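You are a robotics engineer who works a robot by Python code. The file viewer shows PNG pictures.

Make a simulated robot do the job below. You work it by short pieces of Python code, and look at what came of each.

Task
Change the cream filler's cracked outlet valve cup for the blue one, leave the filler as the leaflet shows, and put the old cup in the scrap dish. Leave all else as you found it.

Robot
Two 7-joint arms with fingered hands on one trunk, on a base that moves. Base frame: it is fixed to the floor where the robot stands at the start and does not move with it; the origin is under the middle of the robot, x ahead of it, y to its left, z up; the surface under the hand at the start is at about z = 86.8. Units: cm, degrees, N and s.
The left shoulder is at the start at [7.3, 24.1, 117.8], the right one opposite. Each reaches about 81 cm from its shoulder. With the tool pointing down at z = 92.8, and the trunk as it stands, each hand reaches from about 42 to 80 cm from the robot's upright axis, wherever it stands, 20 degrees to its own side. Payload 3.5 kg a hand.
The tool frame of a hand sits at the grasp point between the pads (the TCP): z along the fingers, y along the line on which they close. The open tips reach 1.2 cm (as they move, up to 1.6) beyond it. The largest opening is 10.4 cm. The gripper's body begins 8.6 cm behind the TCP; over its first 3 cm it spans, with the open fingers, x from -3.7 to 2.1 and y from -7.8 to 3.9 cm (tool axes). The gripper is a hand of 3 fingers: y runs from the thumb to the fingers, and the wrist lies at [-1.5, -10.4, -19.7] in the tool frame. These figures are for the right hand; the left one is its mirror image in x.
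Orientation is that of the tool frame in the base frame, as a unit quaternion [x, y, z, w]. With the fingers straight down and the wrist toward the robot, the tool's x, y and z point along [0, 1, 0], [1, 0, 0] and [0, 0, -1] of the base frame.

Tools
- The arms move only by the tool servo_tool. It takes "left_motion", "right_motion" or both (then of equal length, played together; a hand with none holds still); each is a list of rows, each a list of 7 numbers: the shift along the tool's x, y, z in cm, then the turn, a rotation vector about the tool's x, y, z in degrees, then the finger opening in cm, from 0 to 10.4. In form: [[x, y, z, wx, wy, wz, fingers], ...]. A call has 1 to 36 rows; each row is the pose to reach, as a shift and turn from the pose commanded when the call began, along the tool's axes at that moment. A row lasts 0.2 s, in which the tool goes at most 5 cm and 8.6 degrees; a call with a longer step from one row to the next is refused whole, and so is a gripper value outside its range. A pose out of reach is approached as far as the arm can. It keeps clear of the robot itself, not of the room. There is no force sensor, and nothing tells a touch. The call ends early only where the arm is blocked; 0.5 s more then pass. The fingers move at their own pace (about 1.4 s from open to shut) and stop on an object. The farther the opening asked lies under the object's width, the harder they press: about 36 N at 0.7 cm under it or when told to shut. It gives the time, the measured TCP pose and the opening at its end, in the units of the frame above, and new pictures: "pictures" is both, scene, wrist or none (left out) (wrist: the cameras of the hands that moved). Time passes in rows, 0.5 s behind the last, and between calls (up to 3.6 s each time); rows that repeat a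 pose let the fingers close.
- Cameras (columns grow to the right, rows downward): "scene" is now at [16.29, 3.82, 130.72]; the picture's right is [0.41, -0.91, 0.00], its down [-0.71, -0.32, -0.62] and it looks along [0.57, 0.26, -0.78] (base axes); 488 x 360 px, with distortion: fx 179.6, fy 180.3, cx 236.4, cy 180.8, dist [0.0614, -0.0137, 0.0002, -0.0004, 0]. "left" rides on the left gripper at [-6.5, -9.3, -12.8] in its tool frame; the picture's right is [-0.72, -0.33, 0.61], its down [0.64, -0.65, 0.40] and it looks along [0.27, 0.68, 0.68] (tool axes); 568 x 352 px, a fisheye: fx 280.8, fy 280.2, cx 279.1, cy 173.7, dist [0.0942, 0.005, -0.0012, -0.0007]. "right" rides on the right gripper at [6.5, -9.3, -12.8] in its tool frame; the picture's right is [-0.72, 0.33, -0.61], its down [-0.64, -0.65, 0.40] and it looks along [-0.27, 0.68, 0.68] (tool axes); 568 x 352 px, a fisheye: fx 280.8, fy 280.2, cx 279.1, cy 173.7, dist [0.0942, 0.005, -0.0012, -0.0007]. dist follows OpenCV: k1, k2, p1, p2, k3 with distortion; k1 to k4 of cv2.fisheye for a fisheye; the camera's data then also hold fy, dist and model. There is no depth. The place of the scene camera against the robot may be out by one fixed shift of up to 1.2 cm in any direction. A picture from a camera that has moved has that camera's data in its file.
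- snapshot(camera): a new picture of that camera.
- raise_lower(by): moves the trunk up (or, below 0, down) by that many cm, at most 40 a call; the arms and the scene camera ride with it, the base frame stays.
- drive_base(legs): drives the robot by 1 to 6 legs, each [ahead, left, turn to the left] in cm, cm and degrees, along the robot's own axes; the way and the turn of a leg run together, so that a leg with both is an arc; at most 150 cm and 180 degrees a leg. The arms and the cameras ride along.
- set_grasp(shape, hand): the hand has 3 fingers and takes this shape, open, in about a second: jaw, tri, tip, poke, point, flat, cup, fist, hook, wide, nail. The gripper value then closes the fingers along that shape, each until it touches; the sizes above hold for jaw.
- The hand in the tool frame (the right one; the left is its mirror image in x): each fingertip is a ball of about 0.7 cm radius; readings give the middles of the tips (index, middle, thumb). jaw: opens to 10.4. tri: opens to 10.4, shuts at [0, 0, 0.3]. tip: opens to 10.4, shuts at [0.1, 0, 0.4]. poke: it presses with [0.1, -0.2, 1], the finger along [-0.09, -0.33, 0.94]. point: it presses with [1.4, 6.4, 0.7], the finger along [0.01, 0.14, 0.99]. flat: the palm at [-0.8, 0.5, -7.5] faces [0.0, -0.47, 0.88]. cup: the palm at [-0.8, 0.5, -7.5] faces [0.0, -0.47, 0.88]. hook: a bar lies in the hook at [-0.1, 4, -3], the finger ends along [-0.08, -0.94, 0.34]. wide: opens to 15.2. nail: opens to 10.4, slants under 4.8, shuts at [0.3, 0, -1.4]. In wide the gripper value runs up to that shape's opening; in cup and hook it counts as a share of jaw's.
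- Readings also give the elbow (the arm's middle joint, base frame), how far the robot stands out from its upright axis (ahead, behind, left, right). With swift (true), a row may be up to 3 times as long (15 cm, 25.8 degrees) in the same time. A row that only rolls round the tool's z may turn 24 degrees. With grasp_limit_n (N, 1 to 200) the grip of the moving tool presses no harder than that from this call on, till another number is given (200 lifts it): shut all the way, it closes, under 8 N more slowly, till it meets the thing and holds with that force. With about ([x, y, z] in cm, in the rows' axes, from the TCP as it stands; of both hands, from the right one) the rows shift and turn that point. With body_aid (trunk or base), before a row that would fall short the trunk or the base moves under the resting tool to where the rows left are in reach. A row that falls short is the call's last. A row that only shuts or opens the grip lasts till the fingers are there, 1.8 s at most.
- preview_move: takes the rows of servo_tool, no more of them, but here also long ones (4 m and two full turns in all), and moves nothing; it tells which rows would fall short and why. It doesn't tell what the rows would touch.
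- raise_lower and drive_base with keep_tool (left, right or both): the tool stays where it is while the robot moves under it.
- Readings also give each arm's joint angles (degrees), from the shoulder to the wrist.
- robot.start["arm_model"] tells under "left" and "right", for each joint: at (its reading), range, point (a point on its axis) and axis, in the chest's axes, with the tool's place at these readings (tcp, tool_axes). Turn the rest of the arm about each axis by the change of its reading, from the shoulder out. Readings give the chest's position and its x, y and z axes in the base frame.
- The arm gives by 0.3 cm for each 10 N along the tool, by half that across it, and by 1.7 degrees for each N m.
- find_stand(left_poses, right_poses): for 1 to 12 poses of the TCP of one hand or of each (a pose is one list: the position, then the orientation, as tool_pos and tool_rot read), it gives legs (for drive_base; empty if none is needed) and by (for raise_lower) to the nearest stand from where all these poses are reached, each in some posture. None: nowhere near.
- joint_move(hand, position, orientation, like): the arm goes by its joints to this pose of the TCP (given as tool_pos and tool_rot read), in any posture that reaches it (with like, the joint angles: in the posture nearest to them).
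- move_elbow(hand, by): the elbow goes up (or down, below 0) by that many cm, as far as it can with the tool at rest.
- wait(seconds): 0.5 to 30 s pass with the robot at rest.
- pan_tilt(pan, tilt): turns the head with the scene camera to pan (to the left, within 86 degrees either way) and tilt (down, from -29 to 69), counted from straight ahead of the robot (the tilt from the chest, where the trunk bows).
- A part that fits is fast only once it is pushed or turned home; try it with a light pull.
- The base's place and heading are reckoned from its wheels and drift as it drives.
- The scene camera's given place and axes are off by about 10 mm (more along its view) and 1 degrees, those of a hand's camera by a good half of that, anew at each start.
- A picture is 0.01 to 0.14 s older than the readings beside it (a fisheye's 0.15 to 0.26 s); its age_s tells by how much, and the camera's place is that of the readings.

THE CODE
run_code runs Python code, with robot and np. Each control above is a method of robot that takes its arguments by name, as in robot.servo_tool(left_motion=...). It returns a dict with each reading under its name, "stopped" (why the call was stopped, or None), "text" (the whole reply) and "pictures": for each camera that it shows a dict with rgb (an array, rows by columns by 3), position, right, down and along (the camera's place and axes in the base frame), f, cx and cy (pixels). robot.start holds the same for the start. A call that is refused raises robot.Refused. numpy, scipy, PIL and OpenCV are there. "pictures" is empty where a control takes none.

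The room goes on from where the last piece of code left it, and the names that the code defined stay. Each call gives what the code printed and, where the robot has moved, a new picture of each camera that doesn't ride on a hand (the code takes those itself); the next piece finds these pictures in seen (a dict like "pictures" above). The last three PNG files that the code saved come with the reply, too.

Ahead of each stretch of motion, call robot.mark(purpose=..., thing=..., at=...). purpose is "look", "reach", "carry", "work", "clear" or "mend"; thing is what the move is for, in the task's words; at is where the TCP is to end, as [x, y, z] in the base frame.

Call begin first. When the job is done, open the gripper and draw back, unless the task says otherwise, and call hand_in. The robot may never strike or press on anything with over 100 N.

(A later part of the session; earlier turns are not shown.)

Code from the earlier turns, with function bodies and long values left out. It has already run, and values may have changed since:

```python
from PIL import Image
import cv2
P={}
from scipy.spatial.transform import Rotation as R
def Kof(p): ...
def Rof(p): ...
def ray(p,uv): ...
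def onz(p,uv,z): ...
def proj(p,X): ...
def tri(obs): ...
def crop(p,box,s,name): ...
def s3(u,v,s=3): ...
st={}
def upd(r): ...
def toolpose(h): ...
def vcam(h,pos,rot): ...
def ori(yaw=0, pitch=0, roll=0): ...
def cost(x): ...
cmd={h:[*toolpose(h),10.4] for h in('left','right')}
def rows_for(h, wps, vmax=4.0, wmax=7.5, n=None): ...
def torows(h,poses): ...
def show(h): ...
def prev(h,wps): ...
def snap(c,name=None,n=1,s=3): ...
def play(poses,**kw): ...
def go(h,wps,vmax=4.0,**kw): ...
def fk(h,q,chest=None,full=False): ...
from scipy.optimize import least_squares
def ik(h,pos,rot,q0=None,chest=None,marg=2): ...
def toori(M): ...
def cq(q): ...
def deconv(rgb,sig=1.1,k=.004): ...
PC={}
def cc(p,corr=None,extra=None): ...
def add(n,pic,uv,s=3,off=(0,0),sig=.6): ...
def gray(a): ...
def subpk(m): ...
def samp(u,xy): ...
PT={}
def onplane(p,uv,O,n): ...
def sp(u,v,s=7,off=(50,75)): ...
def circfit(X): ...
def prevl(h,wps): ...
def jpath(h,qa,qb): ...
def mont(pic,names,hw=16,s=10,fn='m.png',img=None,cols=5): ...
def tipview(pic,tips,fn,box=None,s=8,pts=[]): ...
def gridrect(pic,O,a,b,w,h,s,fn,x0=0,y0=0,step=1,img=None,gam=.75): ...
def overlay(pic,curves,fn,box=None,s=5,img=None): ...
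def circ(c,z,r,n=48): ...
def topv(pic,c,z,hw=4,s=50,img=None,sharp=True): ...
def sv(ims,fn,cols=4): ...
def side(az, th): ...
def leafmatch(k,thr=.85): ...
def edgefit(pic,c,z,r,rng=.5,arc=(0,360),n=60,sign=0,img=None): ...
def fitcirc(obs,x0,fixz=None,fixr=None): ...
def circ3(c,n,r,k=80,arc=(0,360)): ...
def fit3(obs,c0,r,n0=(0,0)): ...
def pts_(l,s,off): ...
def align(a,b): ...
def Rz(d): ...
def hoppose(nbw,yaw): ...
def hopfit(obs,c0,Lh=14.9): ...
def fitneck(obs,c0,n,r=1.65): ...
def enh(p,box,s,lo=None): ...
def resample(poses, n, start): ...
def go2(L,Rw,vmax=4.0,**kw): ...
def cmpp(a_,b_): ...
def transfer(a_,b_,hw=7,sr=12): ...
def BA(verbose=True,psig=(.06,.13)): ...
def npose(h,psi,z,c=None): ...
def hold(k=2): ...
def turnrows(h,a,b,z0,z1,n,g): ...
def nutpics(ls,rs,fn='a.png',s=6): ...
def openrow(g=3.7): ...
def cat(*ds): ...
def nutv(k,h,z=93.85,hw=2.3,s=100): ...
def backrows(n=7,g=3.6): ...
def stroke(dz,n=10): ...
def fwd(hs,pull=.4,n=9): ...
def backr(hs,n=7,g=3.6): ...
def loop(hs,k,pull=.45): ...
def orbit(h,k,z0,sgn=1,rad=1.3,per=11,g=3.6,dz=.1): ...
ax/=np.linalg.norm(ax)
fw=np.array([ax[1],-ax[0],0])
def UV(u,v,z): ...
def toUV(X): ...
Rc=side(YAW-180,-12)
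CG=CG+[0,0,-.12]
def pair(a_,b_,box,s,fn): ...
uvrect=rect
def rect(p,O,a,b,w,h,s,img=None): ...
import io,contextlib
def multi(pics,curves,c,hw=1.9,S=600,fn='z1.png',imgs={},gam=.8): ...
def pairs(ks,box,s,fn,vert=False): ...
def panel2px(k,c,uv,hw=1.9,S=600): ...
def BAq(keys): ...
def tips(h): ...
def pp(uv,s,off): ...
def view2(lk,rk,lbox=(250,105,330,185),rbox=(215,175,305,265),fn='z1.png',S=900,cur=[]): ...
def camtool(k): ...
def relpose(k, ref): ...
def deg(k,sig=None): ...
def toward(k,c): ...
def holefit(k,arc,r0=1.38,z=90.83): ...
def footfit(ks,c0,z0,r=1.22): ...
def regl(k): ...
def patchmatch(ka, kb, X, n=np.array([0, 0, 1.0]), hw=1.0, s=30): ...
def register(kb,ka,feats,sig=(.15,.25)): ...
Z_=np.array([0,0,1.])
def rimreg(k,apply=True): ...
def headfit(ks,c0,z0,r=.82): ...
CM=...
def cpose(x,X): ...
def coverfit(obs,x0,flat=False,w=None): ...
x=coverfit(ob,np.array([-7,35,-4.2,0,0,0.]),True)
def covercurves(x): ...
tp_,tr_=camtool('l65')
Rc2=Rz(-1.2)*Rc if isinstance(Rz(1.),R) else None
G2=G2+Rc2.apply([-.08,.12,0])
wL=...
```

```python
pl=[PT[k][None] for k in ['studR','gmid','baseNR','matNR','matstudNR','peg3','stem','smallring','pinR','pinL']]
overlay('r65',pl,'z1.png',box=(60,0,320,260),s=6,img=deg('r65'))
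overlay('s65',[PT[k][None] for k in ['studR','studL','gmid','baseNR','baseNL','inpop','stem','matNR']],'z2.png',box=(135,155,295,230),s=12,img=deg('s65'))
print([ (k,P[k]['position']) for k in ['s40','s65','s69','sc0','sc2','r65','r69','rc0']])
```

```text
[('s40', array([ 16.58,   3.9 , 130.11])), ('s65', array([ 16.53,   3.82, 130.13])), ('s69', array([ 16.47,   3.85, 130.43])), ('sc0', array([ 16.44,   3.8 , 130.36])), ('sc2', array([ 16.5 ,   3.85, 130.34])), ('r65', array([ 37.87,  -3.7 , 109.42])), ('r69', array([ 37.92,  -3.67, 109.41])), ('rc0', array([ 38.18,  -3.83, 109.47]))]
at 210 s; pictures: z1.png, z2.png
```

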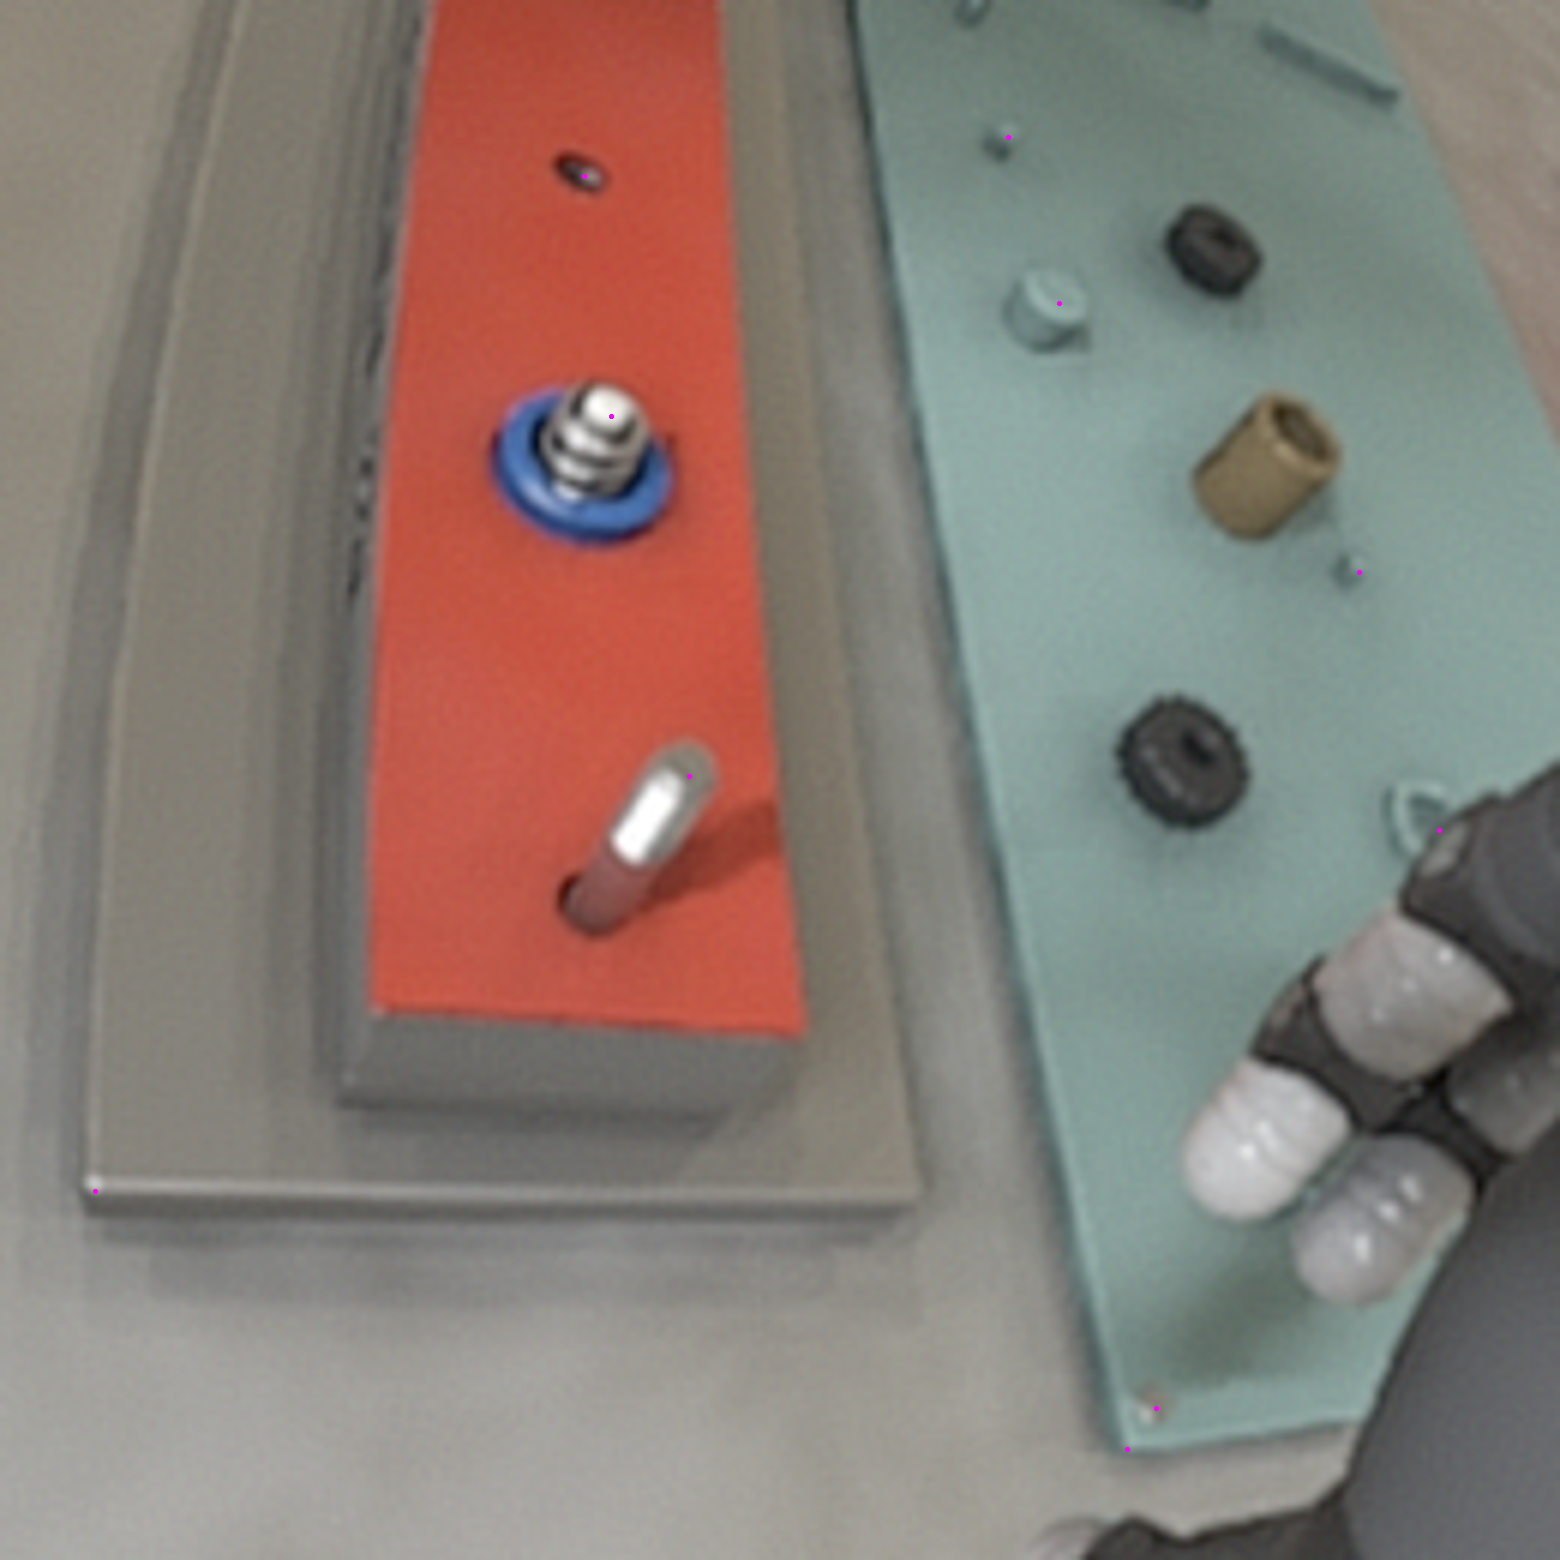

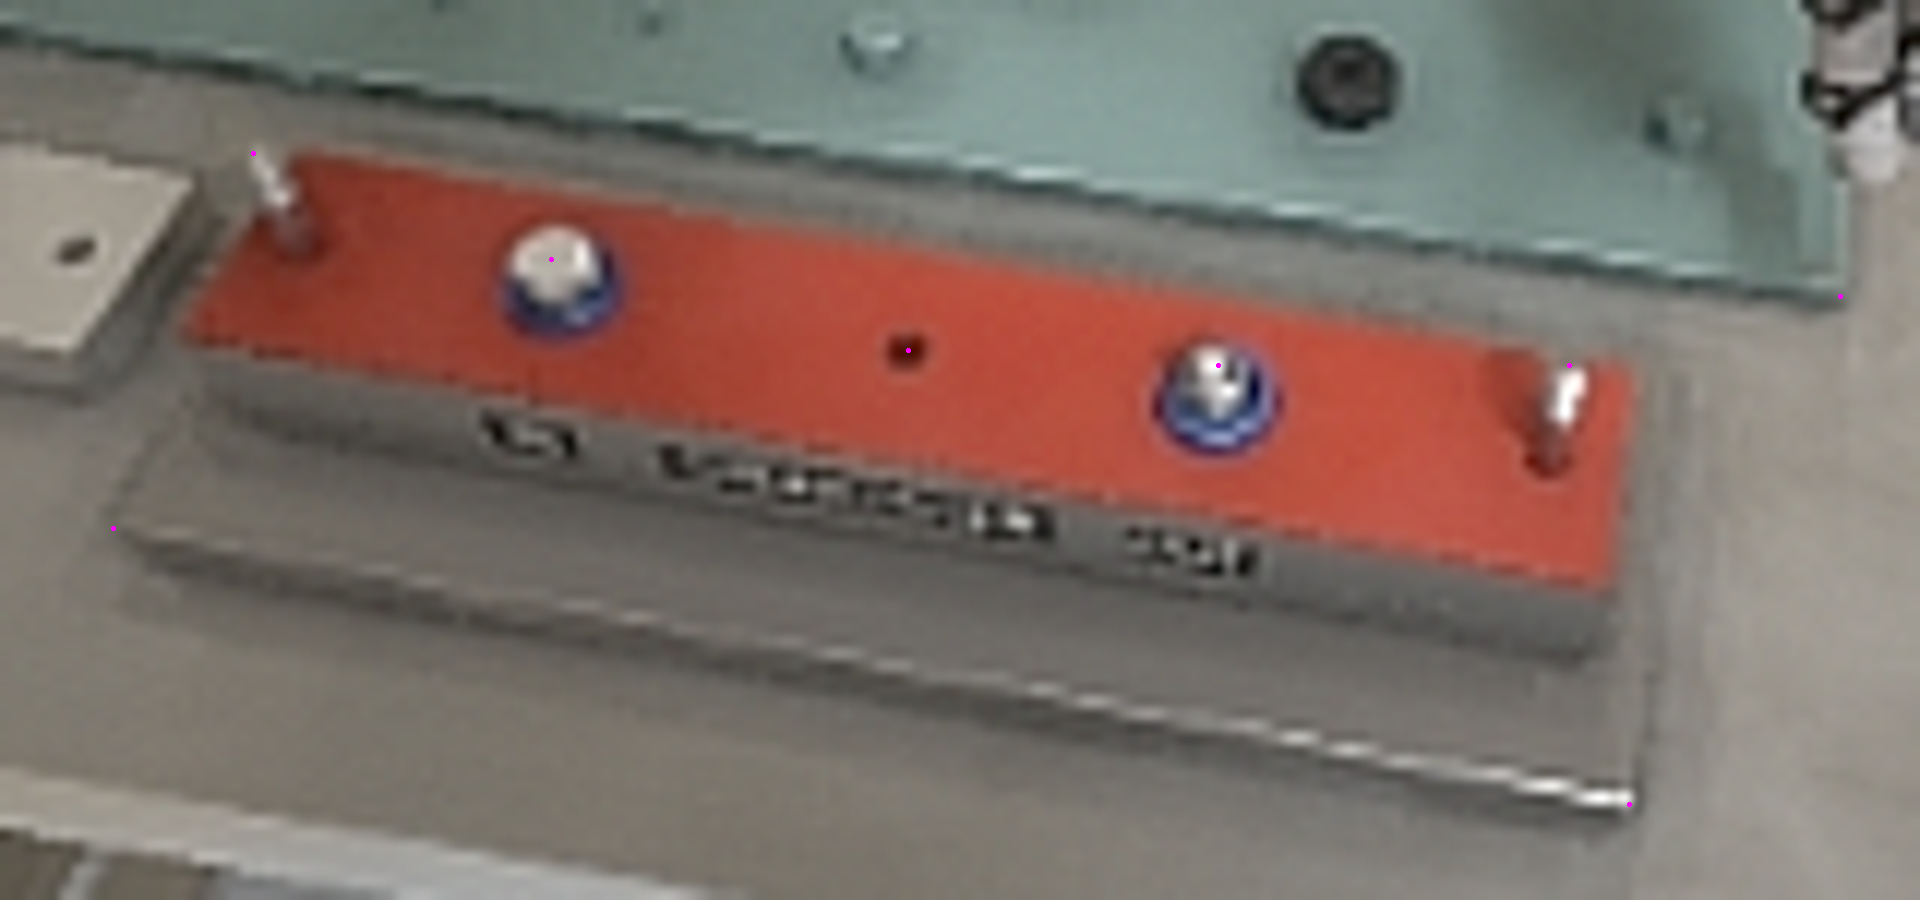

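```python
def posefit(k,L,s,off,sig=(.15,.25)):
    X=[PT[n] for n in L];U=np.array([pp(u,s,off) for u in L.values()])
    f=lambda x:np.r_[((proj(cc(k,extra=x),X)-U)/.4).ravel(),x/np.repeat(sig,3)]
    s_=least_squares(f,np.zeros(6),loss='soft_l1');PC[k]=s_.x;print(k,np.round(s_.fun[:-6]*.4,1),s_.x)
posefit('r65',dict(studR=(686,769),stem=(607,405),baseNR=(94,1187),matstudNR=(1151,1407),peg3=(1054,298),pinR=(1356,566),pinL=(1004,133),matNR=(1125,1447)),6,(60,0))
FR3=[(PT['baseNR'],Z_,1.),(PT['matNR'],Z_,1.2),(np.array([54,17.3,88]),Z_,1.8),(np.array([55,35.5,88]),Z_,2.),(UV(-2.7,5.8,87.4),Z_,1.2),(UV(-1.6,-2.9,87.5),Z_,1.)]
for k in ['r69','rc0','rc2']: register(k,'r65',FR3)
FS=[(PT['baseNR'],Z_,2.),(PT['baseNL'],Z_,2.),(UV(14.5,-2.85,89),-fw,1.2),(UV(22.5,-2.85,89),-fw,1.2),(PT['matNR'],Z_,2.),(PT['smallring'],Z_,2.),(UV(46,19.1,87.3),Z_,3.),(PT['dishFR'],Z_,4.),(PT['leafBRc'],Z_,4.),(UV(-14.4,-9.3,87.5),Z_,3.)]
for k in ['s65','s69','sc0','sc2']: register(k,'s40' if k=='s65' else 's65',FS,sig=(.1,.15))
FL4=[(PT['baseNR'],Z_,1.2),(UV(22.5,-2.85,89),-fw,.9),(UV(14.5,-2.85,89),-fw,.9),(UV(7.2,-2.85,89),-fw,.9),(UV(-14.4,-9.3,87.5),Z_,2.5),(UV(15,-5.8,87.45),Z_,1.),(PT['peg3'],Z_,1.4)]
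for k in ['l69','lc0','lc2']: register(k,'l43',FL4)
```

```text
r65 [-0.   0.1 -0.   0.7 -0.6 -0.   0.4 -0.5  0.2  0.  -0.   0.3  0.1 -0.1 -0.1 -0.3] [-0.05  0.05  0.05 -0.05  0.17  0.03]
r69 6 res [ 0.  -0.  -0.2  0.1  0.  -0.1  0.   0.   0.1 -0.2 -0.   0.1] [ 0.01  0.06  0.04 -0.07  0.08  0.11]
rc0 6 res [ 0.2 -0.1 -0.   0.9  0.  -0.1 -0.   0.  -0.  -0.1 -0.1  0.1] [-0.08 -0.05 -0.01  0.01 -0.07  0.21]
rc2 6 res [ 0.1 -0.1 -0.1  1.   0.3 -0.  -0.2 -0.  -0.1 -0.1 -0.   0. ] [ 0.03 -0.04 -0.07 -0.04  0.04  0.23]
s65 7 res [-0.1  0.  -0.1  0.  -0.1 -0.   0.1  0.   0.1  0.   0.1  0.  -0.  -0.1] [-0.05  0.    0.07 -0.05 -0.01  0.03]
s69 8 res [ 0.3  0.1  0.  -0.3  0.  -0.1 -0.1  0.1 -0.1  0.4 -0.1  0.4  0.5 -0.5 -0.3 -0. ] [-0.05  0.03  0.   -0.03  0.02 -0.04]
sc0 9 res [ 0.1  0.  -0.  -0.1 -0.  -0.   0.1  0.  -0.1  0.3 -0.   0.1 -0.  -0.   0.2  0.  -0.3 -0.1] [-0.03  0.01  0.05 -0.06 -0.01  0.04]
sc2 8 res [ 0.4  0.1 -0.1 -0.2  0.   0.  -0.2 -0.  -0.1  0.2 -0.   0.1  0.3  0.  -0.2 -0.1] [-0.02  0.01  0.04 -0.06  0.    0.03]
l69 1 res [-0.  0.] [-0.01  0.09  0.04 -0.3  -0.04  0.02]
lc0 1 res [-0.  0.] [-0.02  0.05  0.02 -0.12 -0.04 -0.01]
Traceback (most recent call last):
  File "code129", line 11, in <module>
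    for k in ['l69','lc0','lc2']: register(k,'l43',FL4)
                                  ~~~~~~~~^^^^^^^^^^^^^
  File "code117", line 15, in register
    s_=least_squares(f,PC[kb],loss='soft_l1');PC[kb]=s_.x
  File "code117", line 14, in <lambda>
    f=lambda x:np.r_[((proj(cc(kb,extra=x),[o[0] for o in ob]).reshape(-1,2)-[o[1] for o in ob])/.25).ravel(),x/np.repeat(sig,3)]
                       ~~~~~~~~~~~~~~~~~~~~~~~~~~~~~~~~~~~~~~~~~~~~~~~~~~~~~^~~~~~~~~~~~~~~~~~~
ValueError: operands could not be broadcast together with shapes (0,2) (0,)
at 210 s; pictures: none, as the robot has not moved
```

```python
PC['lc0']=np.zeros(6);PC['l69']=np.zeros(6);PC['lc2']=np.zeros(6)
pl=[PT[k][None] for k in ['baseNR','studR','pinL','pegL','peg3','pinR']]+[uvrect(-2.7,31.1,-5.85,5.85,87.45,40),UV(-14.4,-9.3,87.5)[None]]
overlay('lc0',pl,'z1.png',s=3.2);overlay('l69',pl,'z2.png',s=3.2)
for X,n,hw in FL4+[(PT['pinR'],Z_,1.),(UV(5,-5.8,87.45),Z_,1.),(UV(25,-5.8,87.45),Z_,1.)]:
    print(toUV(X),[np.round(v,2) for v in patchmatch('lc0','l69',X,n,hw)])
```

```text
[-2.65 -5.85 87.46] [array([354.82, 118.65]), np.float32(0.97), array([-0.2 ,  0.08])]
[22.5  -2.85 89.  ] [array([468.85, 307.79]), np.float32(0.76), array([0.02, 0.4 ])]
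[14.5  -2.85 89.  ] [array([415.02, 234.28]), np.float32(0.44), array([-0.09,  0.4 ])]
[ 7.2  -2.85 89.  ] [array([374.31, 182.38]), np.float32(0.53), array([-0.18,  0.4 ])]
[-14.4  -9.3  87.5] [array([328.34,  63.79]), np.float32(0.87), array([-0.1 , -0.25])]
[15.   -5.8  87.45] [array([444.85, 215.47]), np.float32(0.94), array([-0.1, -0.4])]
[19.18 12.45 87.8 ] [array([333.72, 355.6 ]), np.float32(0.7), array([0.37, 0.37])]
[13.85 20.64 87.22] [array([282.76, 335.17]), np.float32(0.77), array([-0.4 , -0.28])]
[ 5.   -5.8  87.45] [array([386.94, 152.19]), np.float32(0.92), array([-0.1 , -0.28])]
[25.   -5.8  87.45] [array([521.55, 310.98]), np.float32(0.99), array([-0.2 ,  0.18])]
at 210 s; pictures: z1.png, z2.png
```

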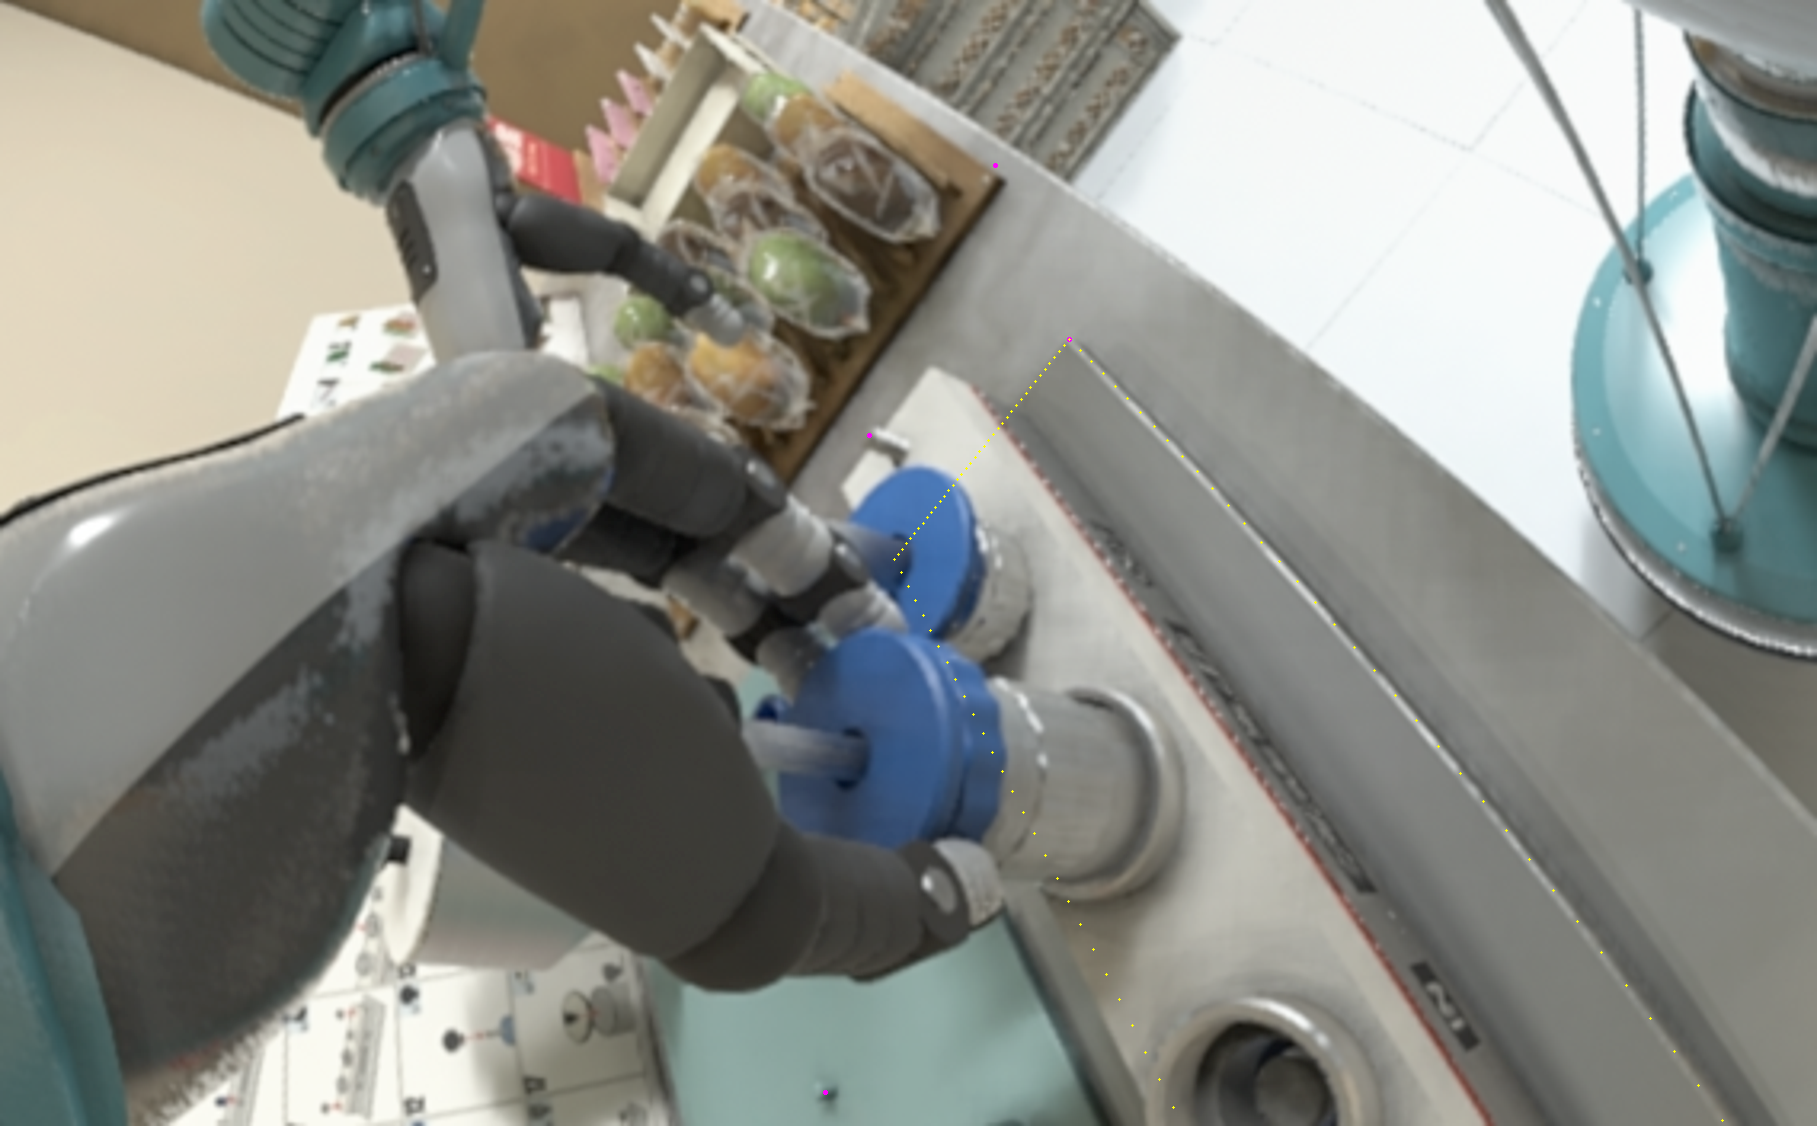

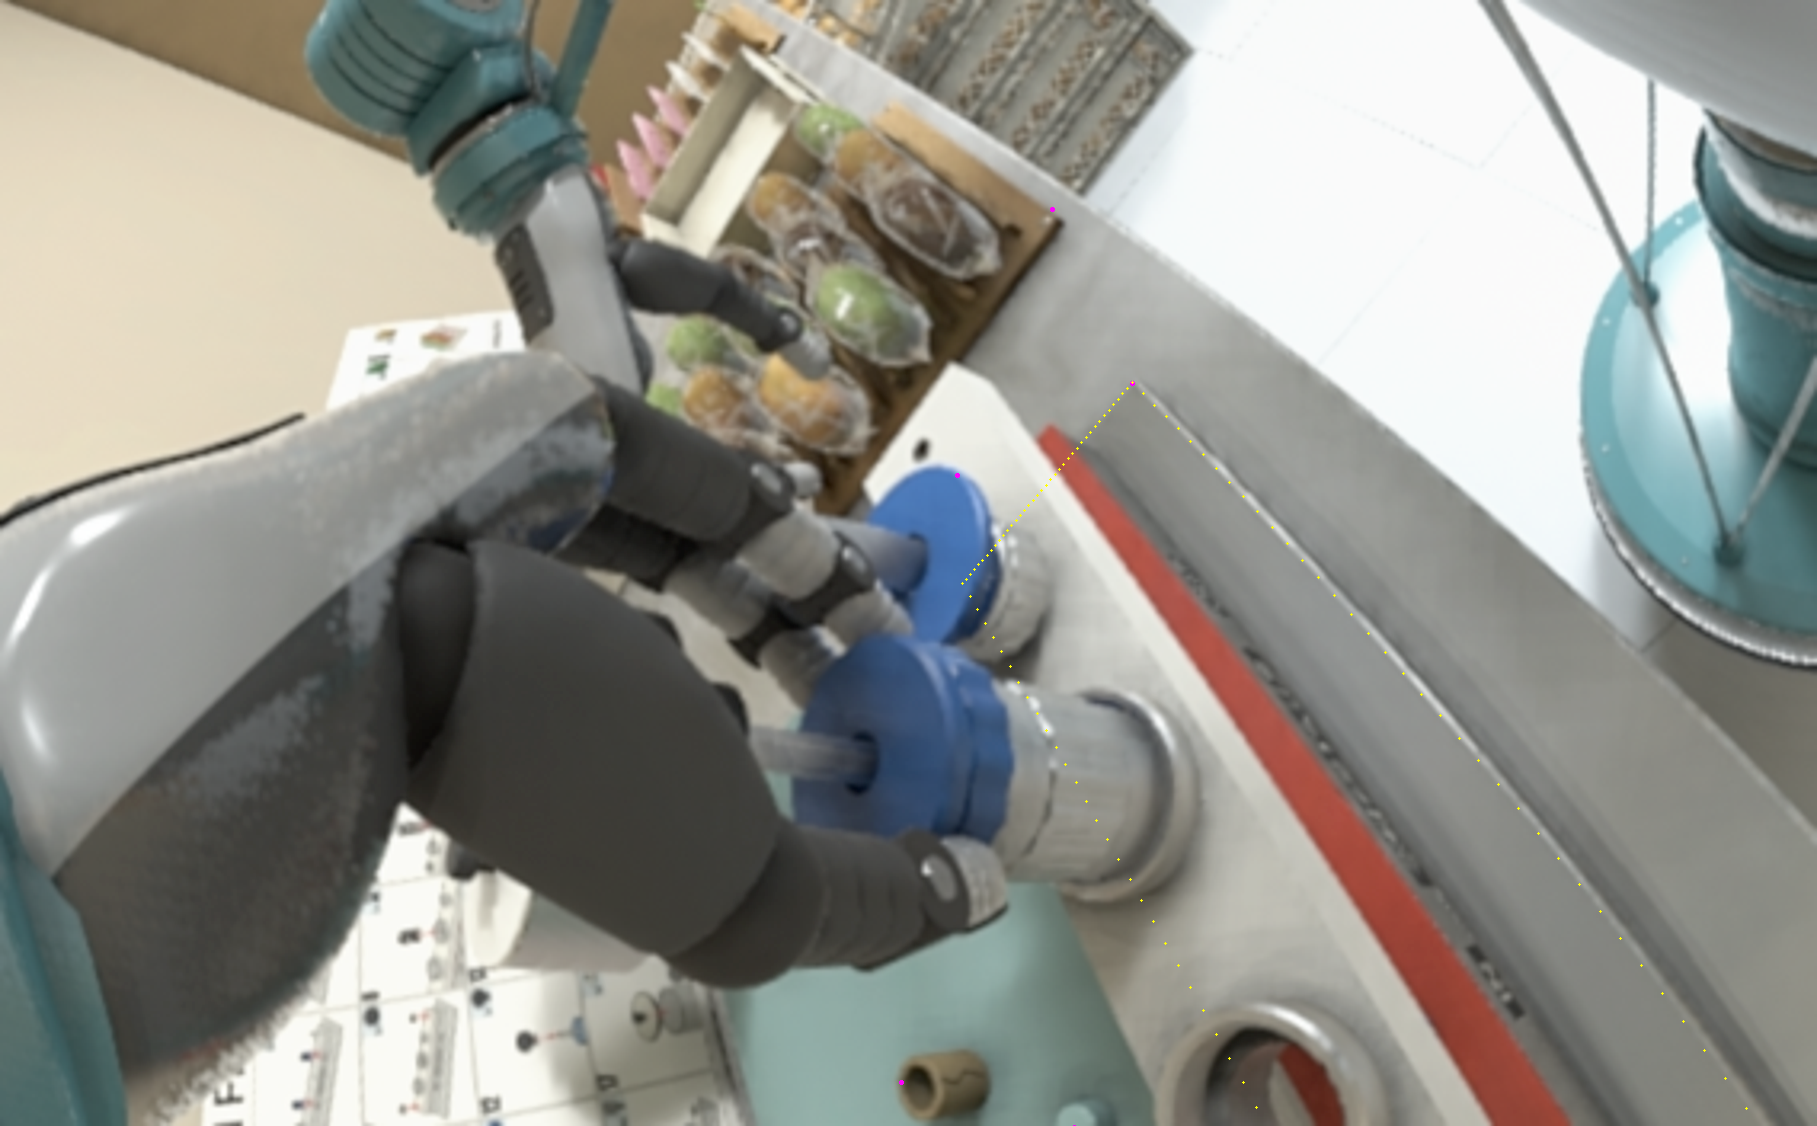

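```python
def seg(a,b,n): 
    a=UV(*a);b=UV(*b);return a+(b-a)*np.linspace(0,1,n)[:,None],np.tile((b-a)/np.linalg.norm(b-a),(n,1))
def arc(c,z,r,a0,a1,n):
    a=np.radians(np.linspace(a0,a1,n));return np.c_[c[0]+r*np.cos(a),c[1]+r*np.sin(a),np.full(n,z)],np.c_[-np.sin(a),np.cos(a),0*a]
GI={}
def edgeoff(k,cam,X,Tg,w=3.):
    if k not in GI: GI[k]=cv2.GaussianBlur(P[k]['rgb'].astype(np.float32),(0,0),.5)
    u=proj(cam,X);t=proj(cam,X+Tg*.1)-u;t/=np.linalg.norm(t,axis=1,keepdims=True);n=np.c_[-t[:,1],t[:,0]]
    s=np.linspace(-w,w,int(w*10)+1);v=0
    for o in(-1,0,1):
        q=(u[:,None]+n[:,None]*s[None,:,None]+t[:,None]*o).astype(np.float32);v=v+cv2.remap(GI[k],q[...,0],q[...,1],cv2.INTER_CUBIC)
    g=np.linalg.norm(np.gradient(v,axis=1),axis=2);out=[]
    for row in g:
        i=row.argmax();lo=max(i-6,0);ww=np.clip(row[lo:i+7]-.5*row[i],0,None);out.append((s[lo:i+7]@ww)/ww.sum() if 1<i<len(s)-2 else np.nan)
    return u+n*np.array(out)[:,None],n,np.array(out)
u0,u1,v0,v1,zt,zb=-1.6,30.1,-2.78,2.85,92.6,90.85
EM={'right':[seg((u0,-2.2,zt),(u0,2.4,zt),8),seg((u0,-2.2,zb),(u0,2.0,zb),8),seg((-1,v1,zt),(3.5,v1,zt),8),seg((-1,v0,zb),(9,v0,zb),14),arc(PT['noztip'],96.2,2.75,-120,-10,8)],
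    'scene':[seg((-1,v0,zb),(29.5,v0,zb),40),seg((u0,-2,zt),(u0,2.2,zt),5),seg((u1,-2,zt),(u1,2.2,zt),5),seg((-1,v1,zt),(3,v1,zt),5),seg((26,v1,zt),(29.5,v1,zt),5)],
    'left':[seg((0,v0,zb),(23.5,v0,zb),30),seg((u0,-2.2,zt),(u0,-1.,zt),3),seg((u0,1.,zt),(u0,2.4,zt),3),seg((20,v1,zt),(23.5,v1,zt),6),arc(PT['noztip'],96.2,2.75,215,275,6),arc([37.5,29.65],93.5,1.75,-130,-20,8)]}
ES=[seg((-2,-5.95,87.4),(27,-5.95,87.4),25),seg((-2.7,-5.5,87.45),(-2.7,-4.2,87.45),3),seg((-14.3,-8,86.8),(-14.3,-3,86.8),6)]
def coverpose(cur,x0,ref={'left':'lc0','right':'rc0','scene':'sc0'},holes=None,vis=None):
    R0_={c:[edgeoff(ref[c],cc(ref[c]),*e)[2] for e in EM[c]] for c in cur}
    S0=[edgeoff(ref['left'],cc(ref['left']),*e)[2] for e in ES]
    x=np.r_[x0,np.zeros(6)]
    for it in range(4):
        ob=[];w=4. if it<1 else 2.5
        camf=lambda c,x: cc(cur[c],extra=x[6:]) if c=='left' else cc(cur[c])
        for c in cur:
            for (X,Tg),d0 in zip(EM[c],R0_[c]):
                cam=camf(c,x);u,n,d=edgeoff(cur[c],cam,cpose(x,X),Tg,w+np.nanmax(np.abs(np.r_[d0,0]))*.5);m=np.isfinite(d)&np.isfinite(d0)
                if m.any(): ob.append((c,X[m],u[m]-n[m]*d0[m,None],n[m],True))
        if 'left' in cur:
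            for (X,Tg),d0 in zip(ES,S0):
                u,n,d=edgeoff(cur['left'],camf('left',x),X,Tg,w);m=np.isfinite(d)&np.isfinite(d0)
                if m.any(): ob.append(('left',X[m],u[m]-n[m]*d0[m,None],n[m],False))
        def f(x,det=False):
            cams={c:camf(c,x) for c in cur};o=[((proj(cams[c],cpose(x,X) if mv else X).reshape(-1,2)-u)*n).sum(1)/.35 for c,X,u,n,mv in ob]
            if det: return o
            if holes: o+=[(proj(cams[c],cpose(x,CM[n]))-u)/.25 for c,n,u in holes]
            return np.r_[np.concatenate(o),x[6:]/np.repeat([.1,.2],3)]
        s_=least_squares(f,x,loss='soft_l1');x=s_.x
    print('x',x[:6],'camL',x[6:],'sd',np.sqrt(np.diag(np.linalg.inv(s_.jac.T@s_.jac)))[:6])
    print([(o[0][0],len(r_),round(float(np.median(r_))*.35,2)) for o,r_ in zip(ob,f(x,True))])
    for n,sk in(('hR','studR'),('hL','studL')):
        X=np.array([*CM[n][:2],zb]);Y=cpose(x,X);print(n,'offset u,v',np.round([(Y-X)@ax,(Y-X)@fw],2),'bottom z',round(Y[2],2))
    if 'left' in cur: PC[cur['left']]=x[6:]
    return x[:6]
def blob(k,u,w=5):
    g=P[k]['rgb'].astype(float).mean(2);i,j=int(round(u[0])),int(round(u[1]));t=g[j-w:j+w+1,i-w:i+w+1];d=np.clip(np.median(np.r_[t[0],t[-1],t[:,0],t[:,-1]])-t-8,0,None)
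    yy,xx=np.mgrid[j-w:j+w+1,i-w:i+w+1];return np.array([(xx*d).sum(),(yy*d).sum()])/d.sum()
print('check on the lifted reference');x2_=coverpose({'left':'lc2','right':'rc2','scene':'sc2'},np.array([0,0,5.5,0,0,0.]))
print('now');xc=coverpose({'left':'l69','right':'r69','scene':'s69'},np.array([0,0,4.,0,0,0.]))
for k,n,w in [('r69','hR',11),('s69','hR',4),('s69','hL',4),('l69','hR',5)]:
    u=proj(cc(k),cpose(xc,CM[n]));print(k,n,u,blob(k,u,w)-u)
```

```text
check on the lifted reference
x [-0.11  0.01  5.45  0.22  1.4  -0.9 ] camL [-0.06 -0.01  0.03 -0.2   0.12  0.15] sd [0.01 0.01 0.02 0.09 0.23 0.06]
[('l', 30, 0.02), ('l', 3, 0.07), ('l', 3, -0.15), ('l', 2, -0.13), ('l', 6, 0.04), ('l', 4, -0.05), ('r', 8, 0.13), ('r', 8, -0.15), ('r', 8, 0.01), ('r', 14, 0.05), ('r', 2, 1.52), ('s', 39, -0.04), ('s', 5, -0.0), ('s', 5, -0.13), ('s', 5, -0.23), ('s', 5, -0.15), ('l', 24, -0.04), ('l', 3, 0.32), ('l', 5, -0.21)]
hR offset u,v [ 0.05 -0.37] bottom z 96.17
hL offset u,v [0.05 0.09] bottom z 96.43
now
x [-0.19  0.14  4.05  0.62  2.01 -1.  ] camL [-0.12 -0.02  0.05 -0.17 -0.09  0.1 ] sd [0.01 0.01 0.03 0.09 0.21 0.07]
[('l', 30, 0.04), ('l', 3, -0.01), ('l', 3, -0.03), ('l', 2, 0.1), ('l', 6, 0.12), ('l', 4, -0.04), ('r', 8, 0.19), ('r', 8, -0.27), ('r', 8, -0.0), ('r', 14, 0.03), ('r', 3, 0.28), ('s', 40, -0.02), ('s', 5, -0.04), ('s', 5, 0.24), ('s', 5, -0.01), ('s', 5, -0.06), ('l', 25, -0.01), ('l', 3, 0.3), ('l', 3, -0.32)]
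hR offset u,v [ 0.22 -0.46] bottom z 94.64
hL offset u,v [0.21 0.04] bottom z 95.16
r69 hR [179.16 105.26] [ 1.23 -0.59]
s69 hR [265.77 180.7 ] [-0.1  -0.51]
s69 hL [152.   159.67] [-0.25 -0.56]
l69 hR [288.52 139.32] [-0.86  0.98]
at 210 s; pictures: none, as the robot has not moved
```

```python
def holecheck(rk,lk,sk,x):
    X=cpose(x,CM['hR']);e=edgefit(rk,X[:2],X[2],.48,.25,img=deg(rk));c_,res=fitcirc([(rk,e)],[*X,.48],fixz=X[2]);print('right cam hole',c_,res)
    ur=proj(cc(rk),c_[:3]);ul=blob(lk,proj(cc(lk),X),5);us=blob(sk,proj(cc(sk),X),4)
    Y,err=tri([(cc(rk),ur),(cc(lk),ul),(cc(sk),us)]);print('hole tri',Y,err,'model',X)
    n=R.from_rotvec(x[3:6],degrees=True).apply([0,0,1.]);B=Y-n*1.75;d=B-PT['studR'];print('R bottom vs stud: u,v,z',np.round([d@ax,d@fw,d[2]],2))
    XL=cpose(x,CM['hL']);YL=onz(cc(sk),blob(sk,proj(cc(sk),XL),4),XL[2]+Y[2]-X[2]);d=YL-n*1.75-PT['studL'];print('L bottom vs stud: u,v,z',np.round([d@ax,d@fw,d[2]],2),'span',np.linalg.norm(YL-Y))
holecheck('r69','l69','s69',xc)
holecheck('rc2','lc2','sc2',x2_)
multi(['rc0','r65'],[circ(PT['studR'],92.6,.4,20),circ(PT['studR'],94.05,.4,20),circ(PT['studR'],90.9,.4,20)],[*PT['studR'][:2],92.7],hw=2,S=800,fn='z1.png');
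```

```text
right cam hole [42.18  8.17 96.39  0.44] 0.00938986455758431
hole tri [42.16  8.11 96.44] [array([-0.2,  0.1]), array([ 0., -0.]), array([-0. , -0.1])] model [42.05  8.04 96.39]
R bottom vs stud: u,v,z [ 0.26 -0.33  0.54]
L bottom vs stud: u,v,z [0.32 0.17 1.03] span 28.515063323775067
right cam hole [42.28  8.02 97.92  0.44] 0.006431755787935173
hole tri [42.27  8.   97.94] [array([-0.1, -0. ]), array([ 0.2, -0. ]), array([ 0.1, -0.1])] model [42.16  7.91 97.92]
R bottom vs stud: u,v,z [ 0.11 -0.24  2.05]
L bottom vs stud: u,v,z [0.11 0.29 2.27] span 28.453310024738933
at 210 s; pictures: z1.png
```

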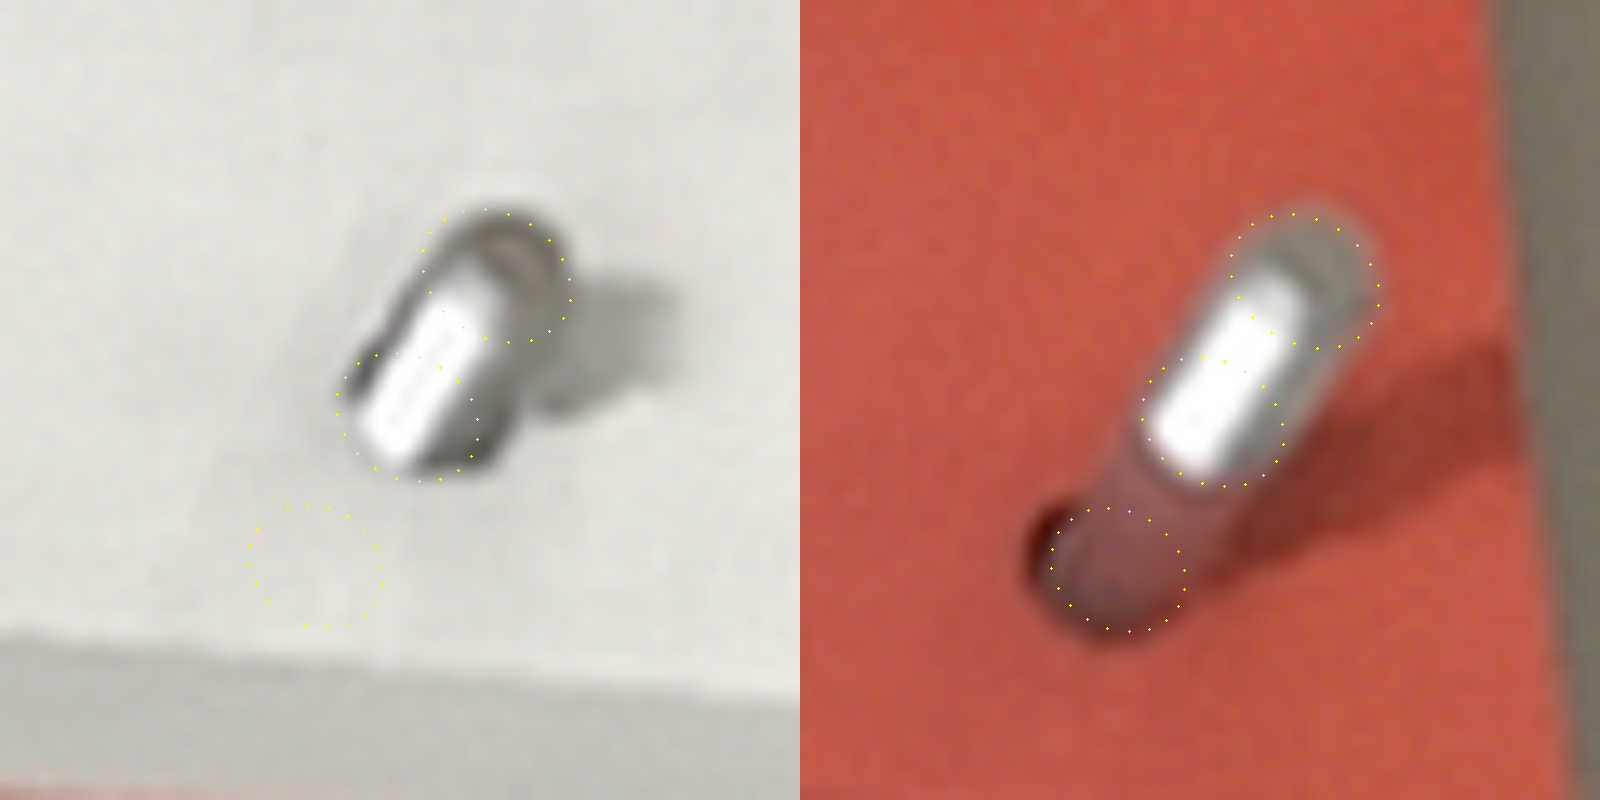

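```python
SM=(PT['studR']+PT['studL'])/2
def correct(rot,offR,offL,znew):
    # rot: present rotation of the cover; off*: (u,v,z) of the hole bottoms against the stud tops
    B=SM+sum((o[0]*ax+o[1]*fw+o[2]*Z_) for o in (offR,offL))/2
    Rr=R.from_rotvec(rot,degrees=True).inv();p,r_=cmd['left'][0],cmd['left'][1]
    return SM+[0,0,znew]+Rr.apply(p-B),Rr*r_
p1,r1=correct(xc[3:6],(.25,-.34,.54),(.27,.15,1.03),.35);print(p1,cmd['left'][0])
r=go('left',[(p1,r1,0.,.25)]+hold(2))
snap('left','l70',n=8,s=0);snap('right','r70',n=8,s=0);snap('scene','s70',n=12,s=0)
relpose('r70','r69');register('r70','r65',FR3);register('s70','s65',FS,sig=(.1,.15))
xc=coverpose({'left':'l70','right':'r70','scene':'s70'},np.array([-.1,0,3.6,0,0,0.]))
holecheck('r70','l70','s70',xc)
pairs(['l69','l70'],(240,100,450,352),3,'z1.png')
```

```text
[ 38.86  21.56 103.42] [ 39.02  21.7  103.86]
left pos [ 39.04  21.63 103.49] err [0.18 0.07 0.07] rerr [ 0.09 -0.05 -0.05] open 3.3 J [88.2, 77.7, -66.0, 135.7, 98.6, -61.1, -22.3]
r70 6 res [ 0.1 -0.1 -0.1  0.2 -0.  -0.1  0.  -0.   0.  -0.1 -0.   0.2] [ 0.01  0.07  0.04 -0.04  0.07  0.16]
s70 8 res [ 0.3  0.2  0.1 -0.3 -0.  -0.1 -0.   0.1 -0.1  0.3 -0.2  0.4  0.5 -0.4 -0.3 -0. ] [-0.05  0.04 -0.   -0.02  0.02 -0.04]
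x [-0.21  0.04  3.46  0.07  0.1  -0.12] camL [ 0.18  0.02  0.16 -0.07 -0.1  -0.18] sd [0.01 0.02 0.03 0.1  0.22 0.07]
[('l', 30, 0.08), ('l', 3, -0.01), ('l', 3, 0.14), ('l', 2, 0.01), ('l', 6, 0.03), ('l', 4, -0.0), ('r', 8, 0.01), ('r', 8, -0.0), ('r', 8, -0.28), ('r', 14, -0.06), ('r', 3, -0.07), ('s', 40, 0.18), ('s', 5, -0.23), ('s', 5, 0.5), ('s', 5, 0.43), ('s', 5, 0.2), ('l', 24, -0.01), ('l', 3, 0.27), ('l', 3, -0.44)]
hR offset u,v [ 0.09 -0.23] bottom z 94.29
hL offset u,v [ 0.09 -0.17] bottom z 94.34
right cam hole [42.38  8.11 96.04  0.45] 0.008582704783497985
hole tri [42.34  8.02 96.07] [array([-0.6,  0.7]), array([ 0.1, -0.2]), array([-0.1, -0.3])] model [42.25  7.98 96.04]
R bottom vs stud: u,v,z [ 0.1  -0.12  0.17]
L bottom vs stud: u,v,z [0.18 0.03 0.18] span 28.527535938871647
at 211 s; pictures: scene, z1.png
```

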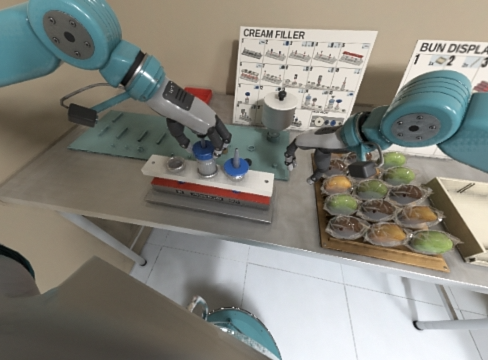

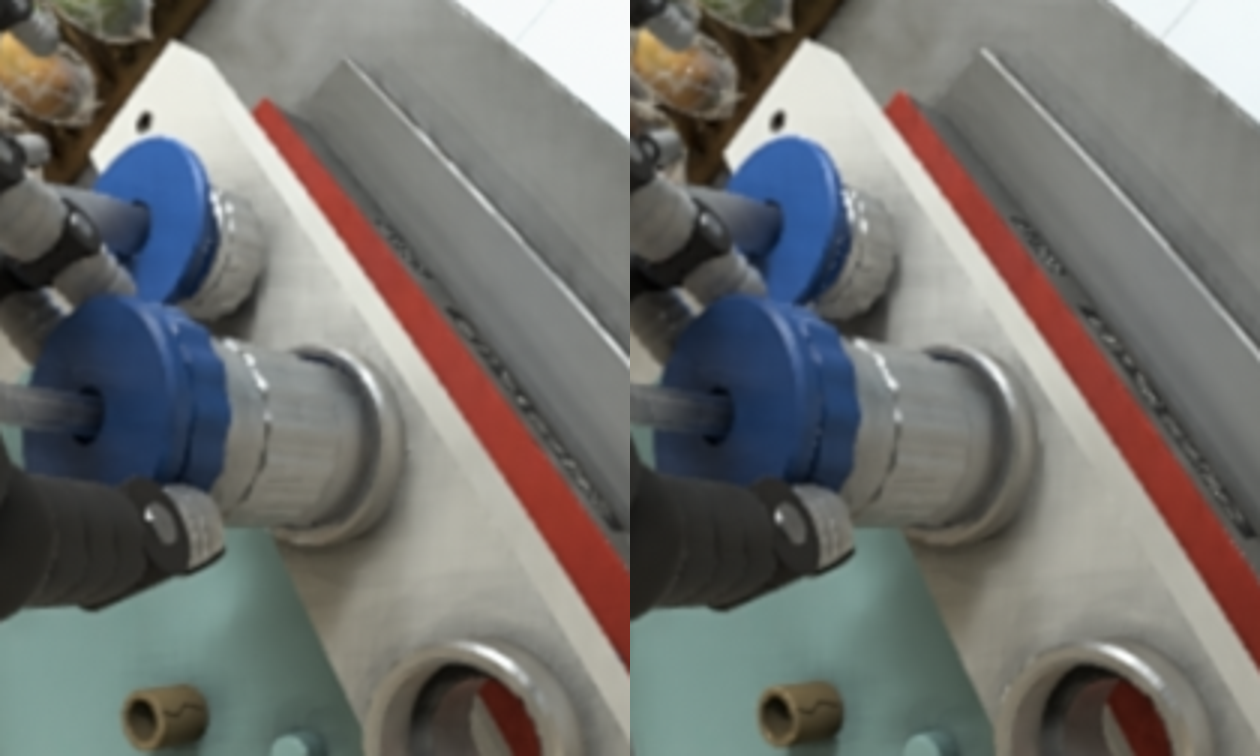

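```python
p1=cmd['left'][0]-.11*ax+.07*fw;r1=Rz(.17)*cmd['left'][1]
r=go('left',[(p1,r1,0.),(p1+[0,0,-.75],None,0.,.15)]+hold(2))
def covershot(n,x0):
    snap('left','l'+n,n=6,s=0);snap('right','r'+n,n=6,s=0);snap('scene','s'+n,n=10,s=0)
    relpose('r'+n,'r69')
    with contextlib.redirect_stdout(io.StringIO()): register('r'+n,'r65',FR3);register('s'+n,'s65',FS,sig=(.1,.15))
    return coverpose({'left':'l'+n,'right':'r'+n,'scene':'s'+n},np.array(x0,float))
xc=covershot('71',[-.1,0,2.75,0,0,0])
holecheck('r71','l71','s71',xc)
pairs(['l70','l71'],(240,100,450,352),3,'z1.png')
Image.fromarray(np.hstack([np.array(Image.fromarray(deg(k)).crop((100,30,260,200)).resize((640,680),Image.BICUBIC)) for k in ['r70','r71']])).save('z2.png')
```

```text
left pos [ 39.04  21.36 103.14] err [ 0.08 -0.11  0.47] rerr [ 0.1  -0.28 -0.11] open 3.33 J [87.5, 77.6, -66.3, 136.0, 97.7, -60.3, -22.0]
x [-0.17 -0.19  3.36 -0.3   0.6  -0.91] camL [-0.03 -0.    0.13 -0.16 -0.01 -0.07] sd [0.01 0.01 0.03 0.09 0.2  0.07]
[('l', 30, 0.03), ('l', 3, 0.16), ('l', 3, -0.03), ('l', 2, -0.03), ('l', 6, 0.1), ('l', 4, 0.09), ('r', 8, 0.14), ('r', 8, -0.17), ('r', 8, -0.25), ('r', 14, 0.09), ('r', 3, -0.23), ('s', 40, 0.04), ('s', 5, 0.14), ('s', 5, 0.14), ('s', 5, 0.02), ('s', 5, 0.05), ('l', 25, -0.04), ('l', 3, 0.05), ('l', 3, -0.27)]
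hR offset u,v [-0.15 -0.45] bottom z 94.25
hL offset u,v [-0.15  0.  ] bottom z 94.17
right cam hole [42.21  7.84 96.    0.45] 0.009773672329622618
hole tri [42.2   7.79 96.03] [array([-0.1,  0.2]), array([ 0. , -0.1]), array([-0. , -0.1])] model [42.1   7.72 96.  ]
R bottom vs stud: u,v,z [-0.1  -0.34  0.14]
L bottom vs stud: u,v,z [-0.1   0.16  0.02] span 28.44560930974593
at 213 s; pictures: scene, z1.png, z2.png
```

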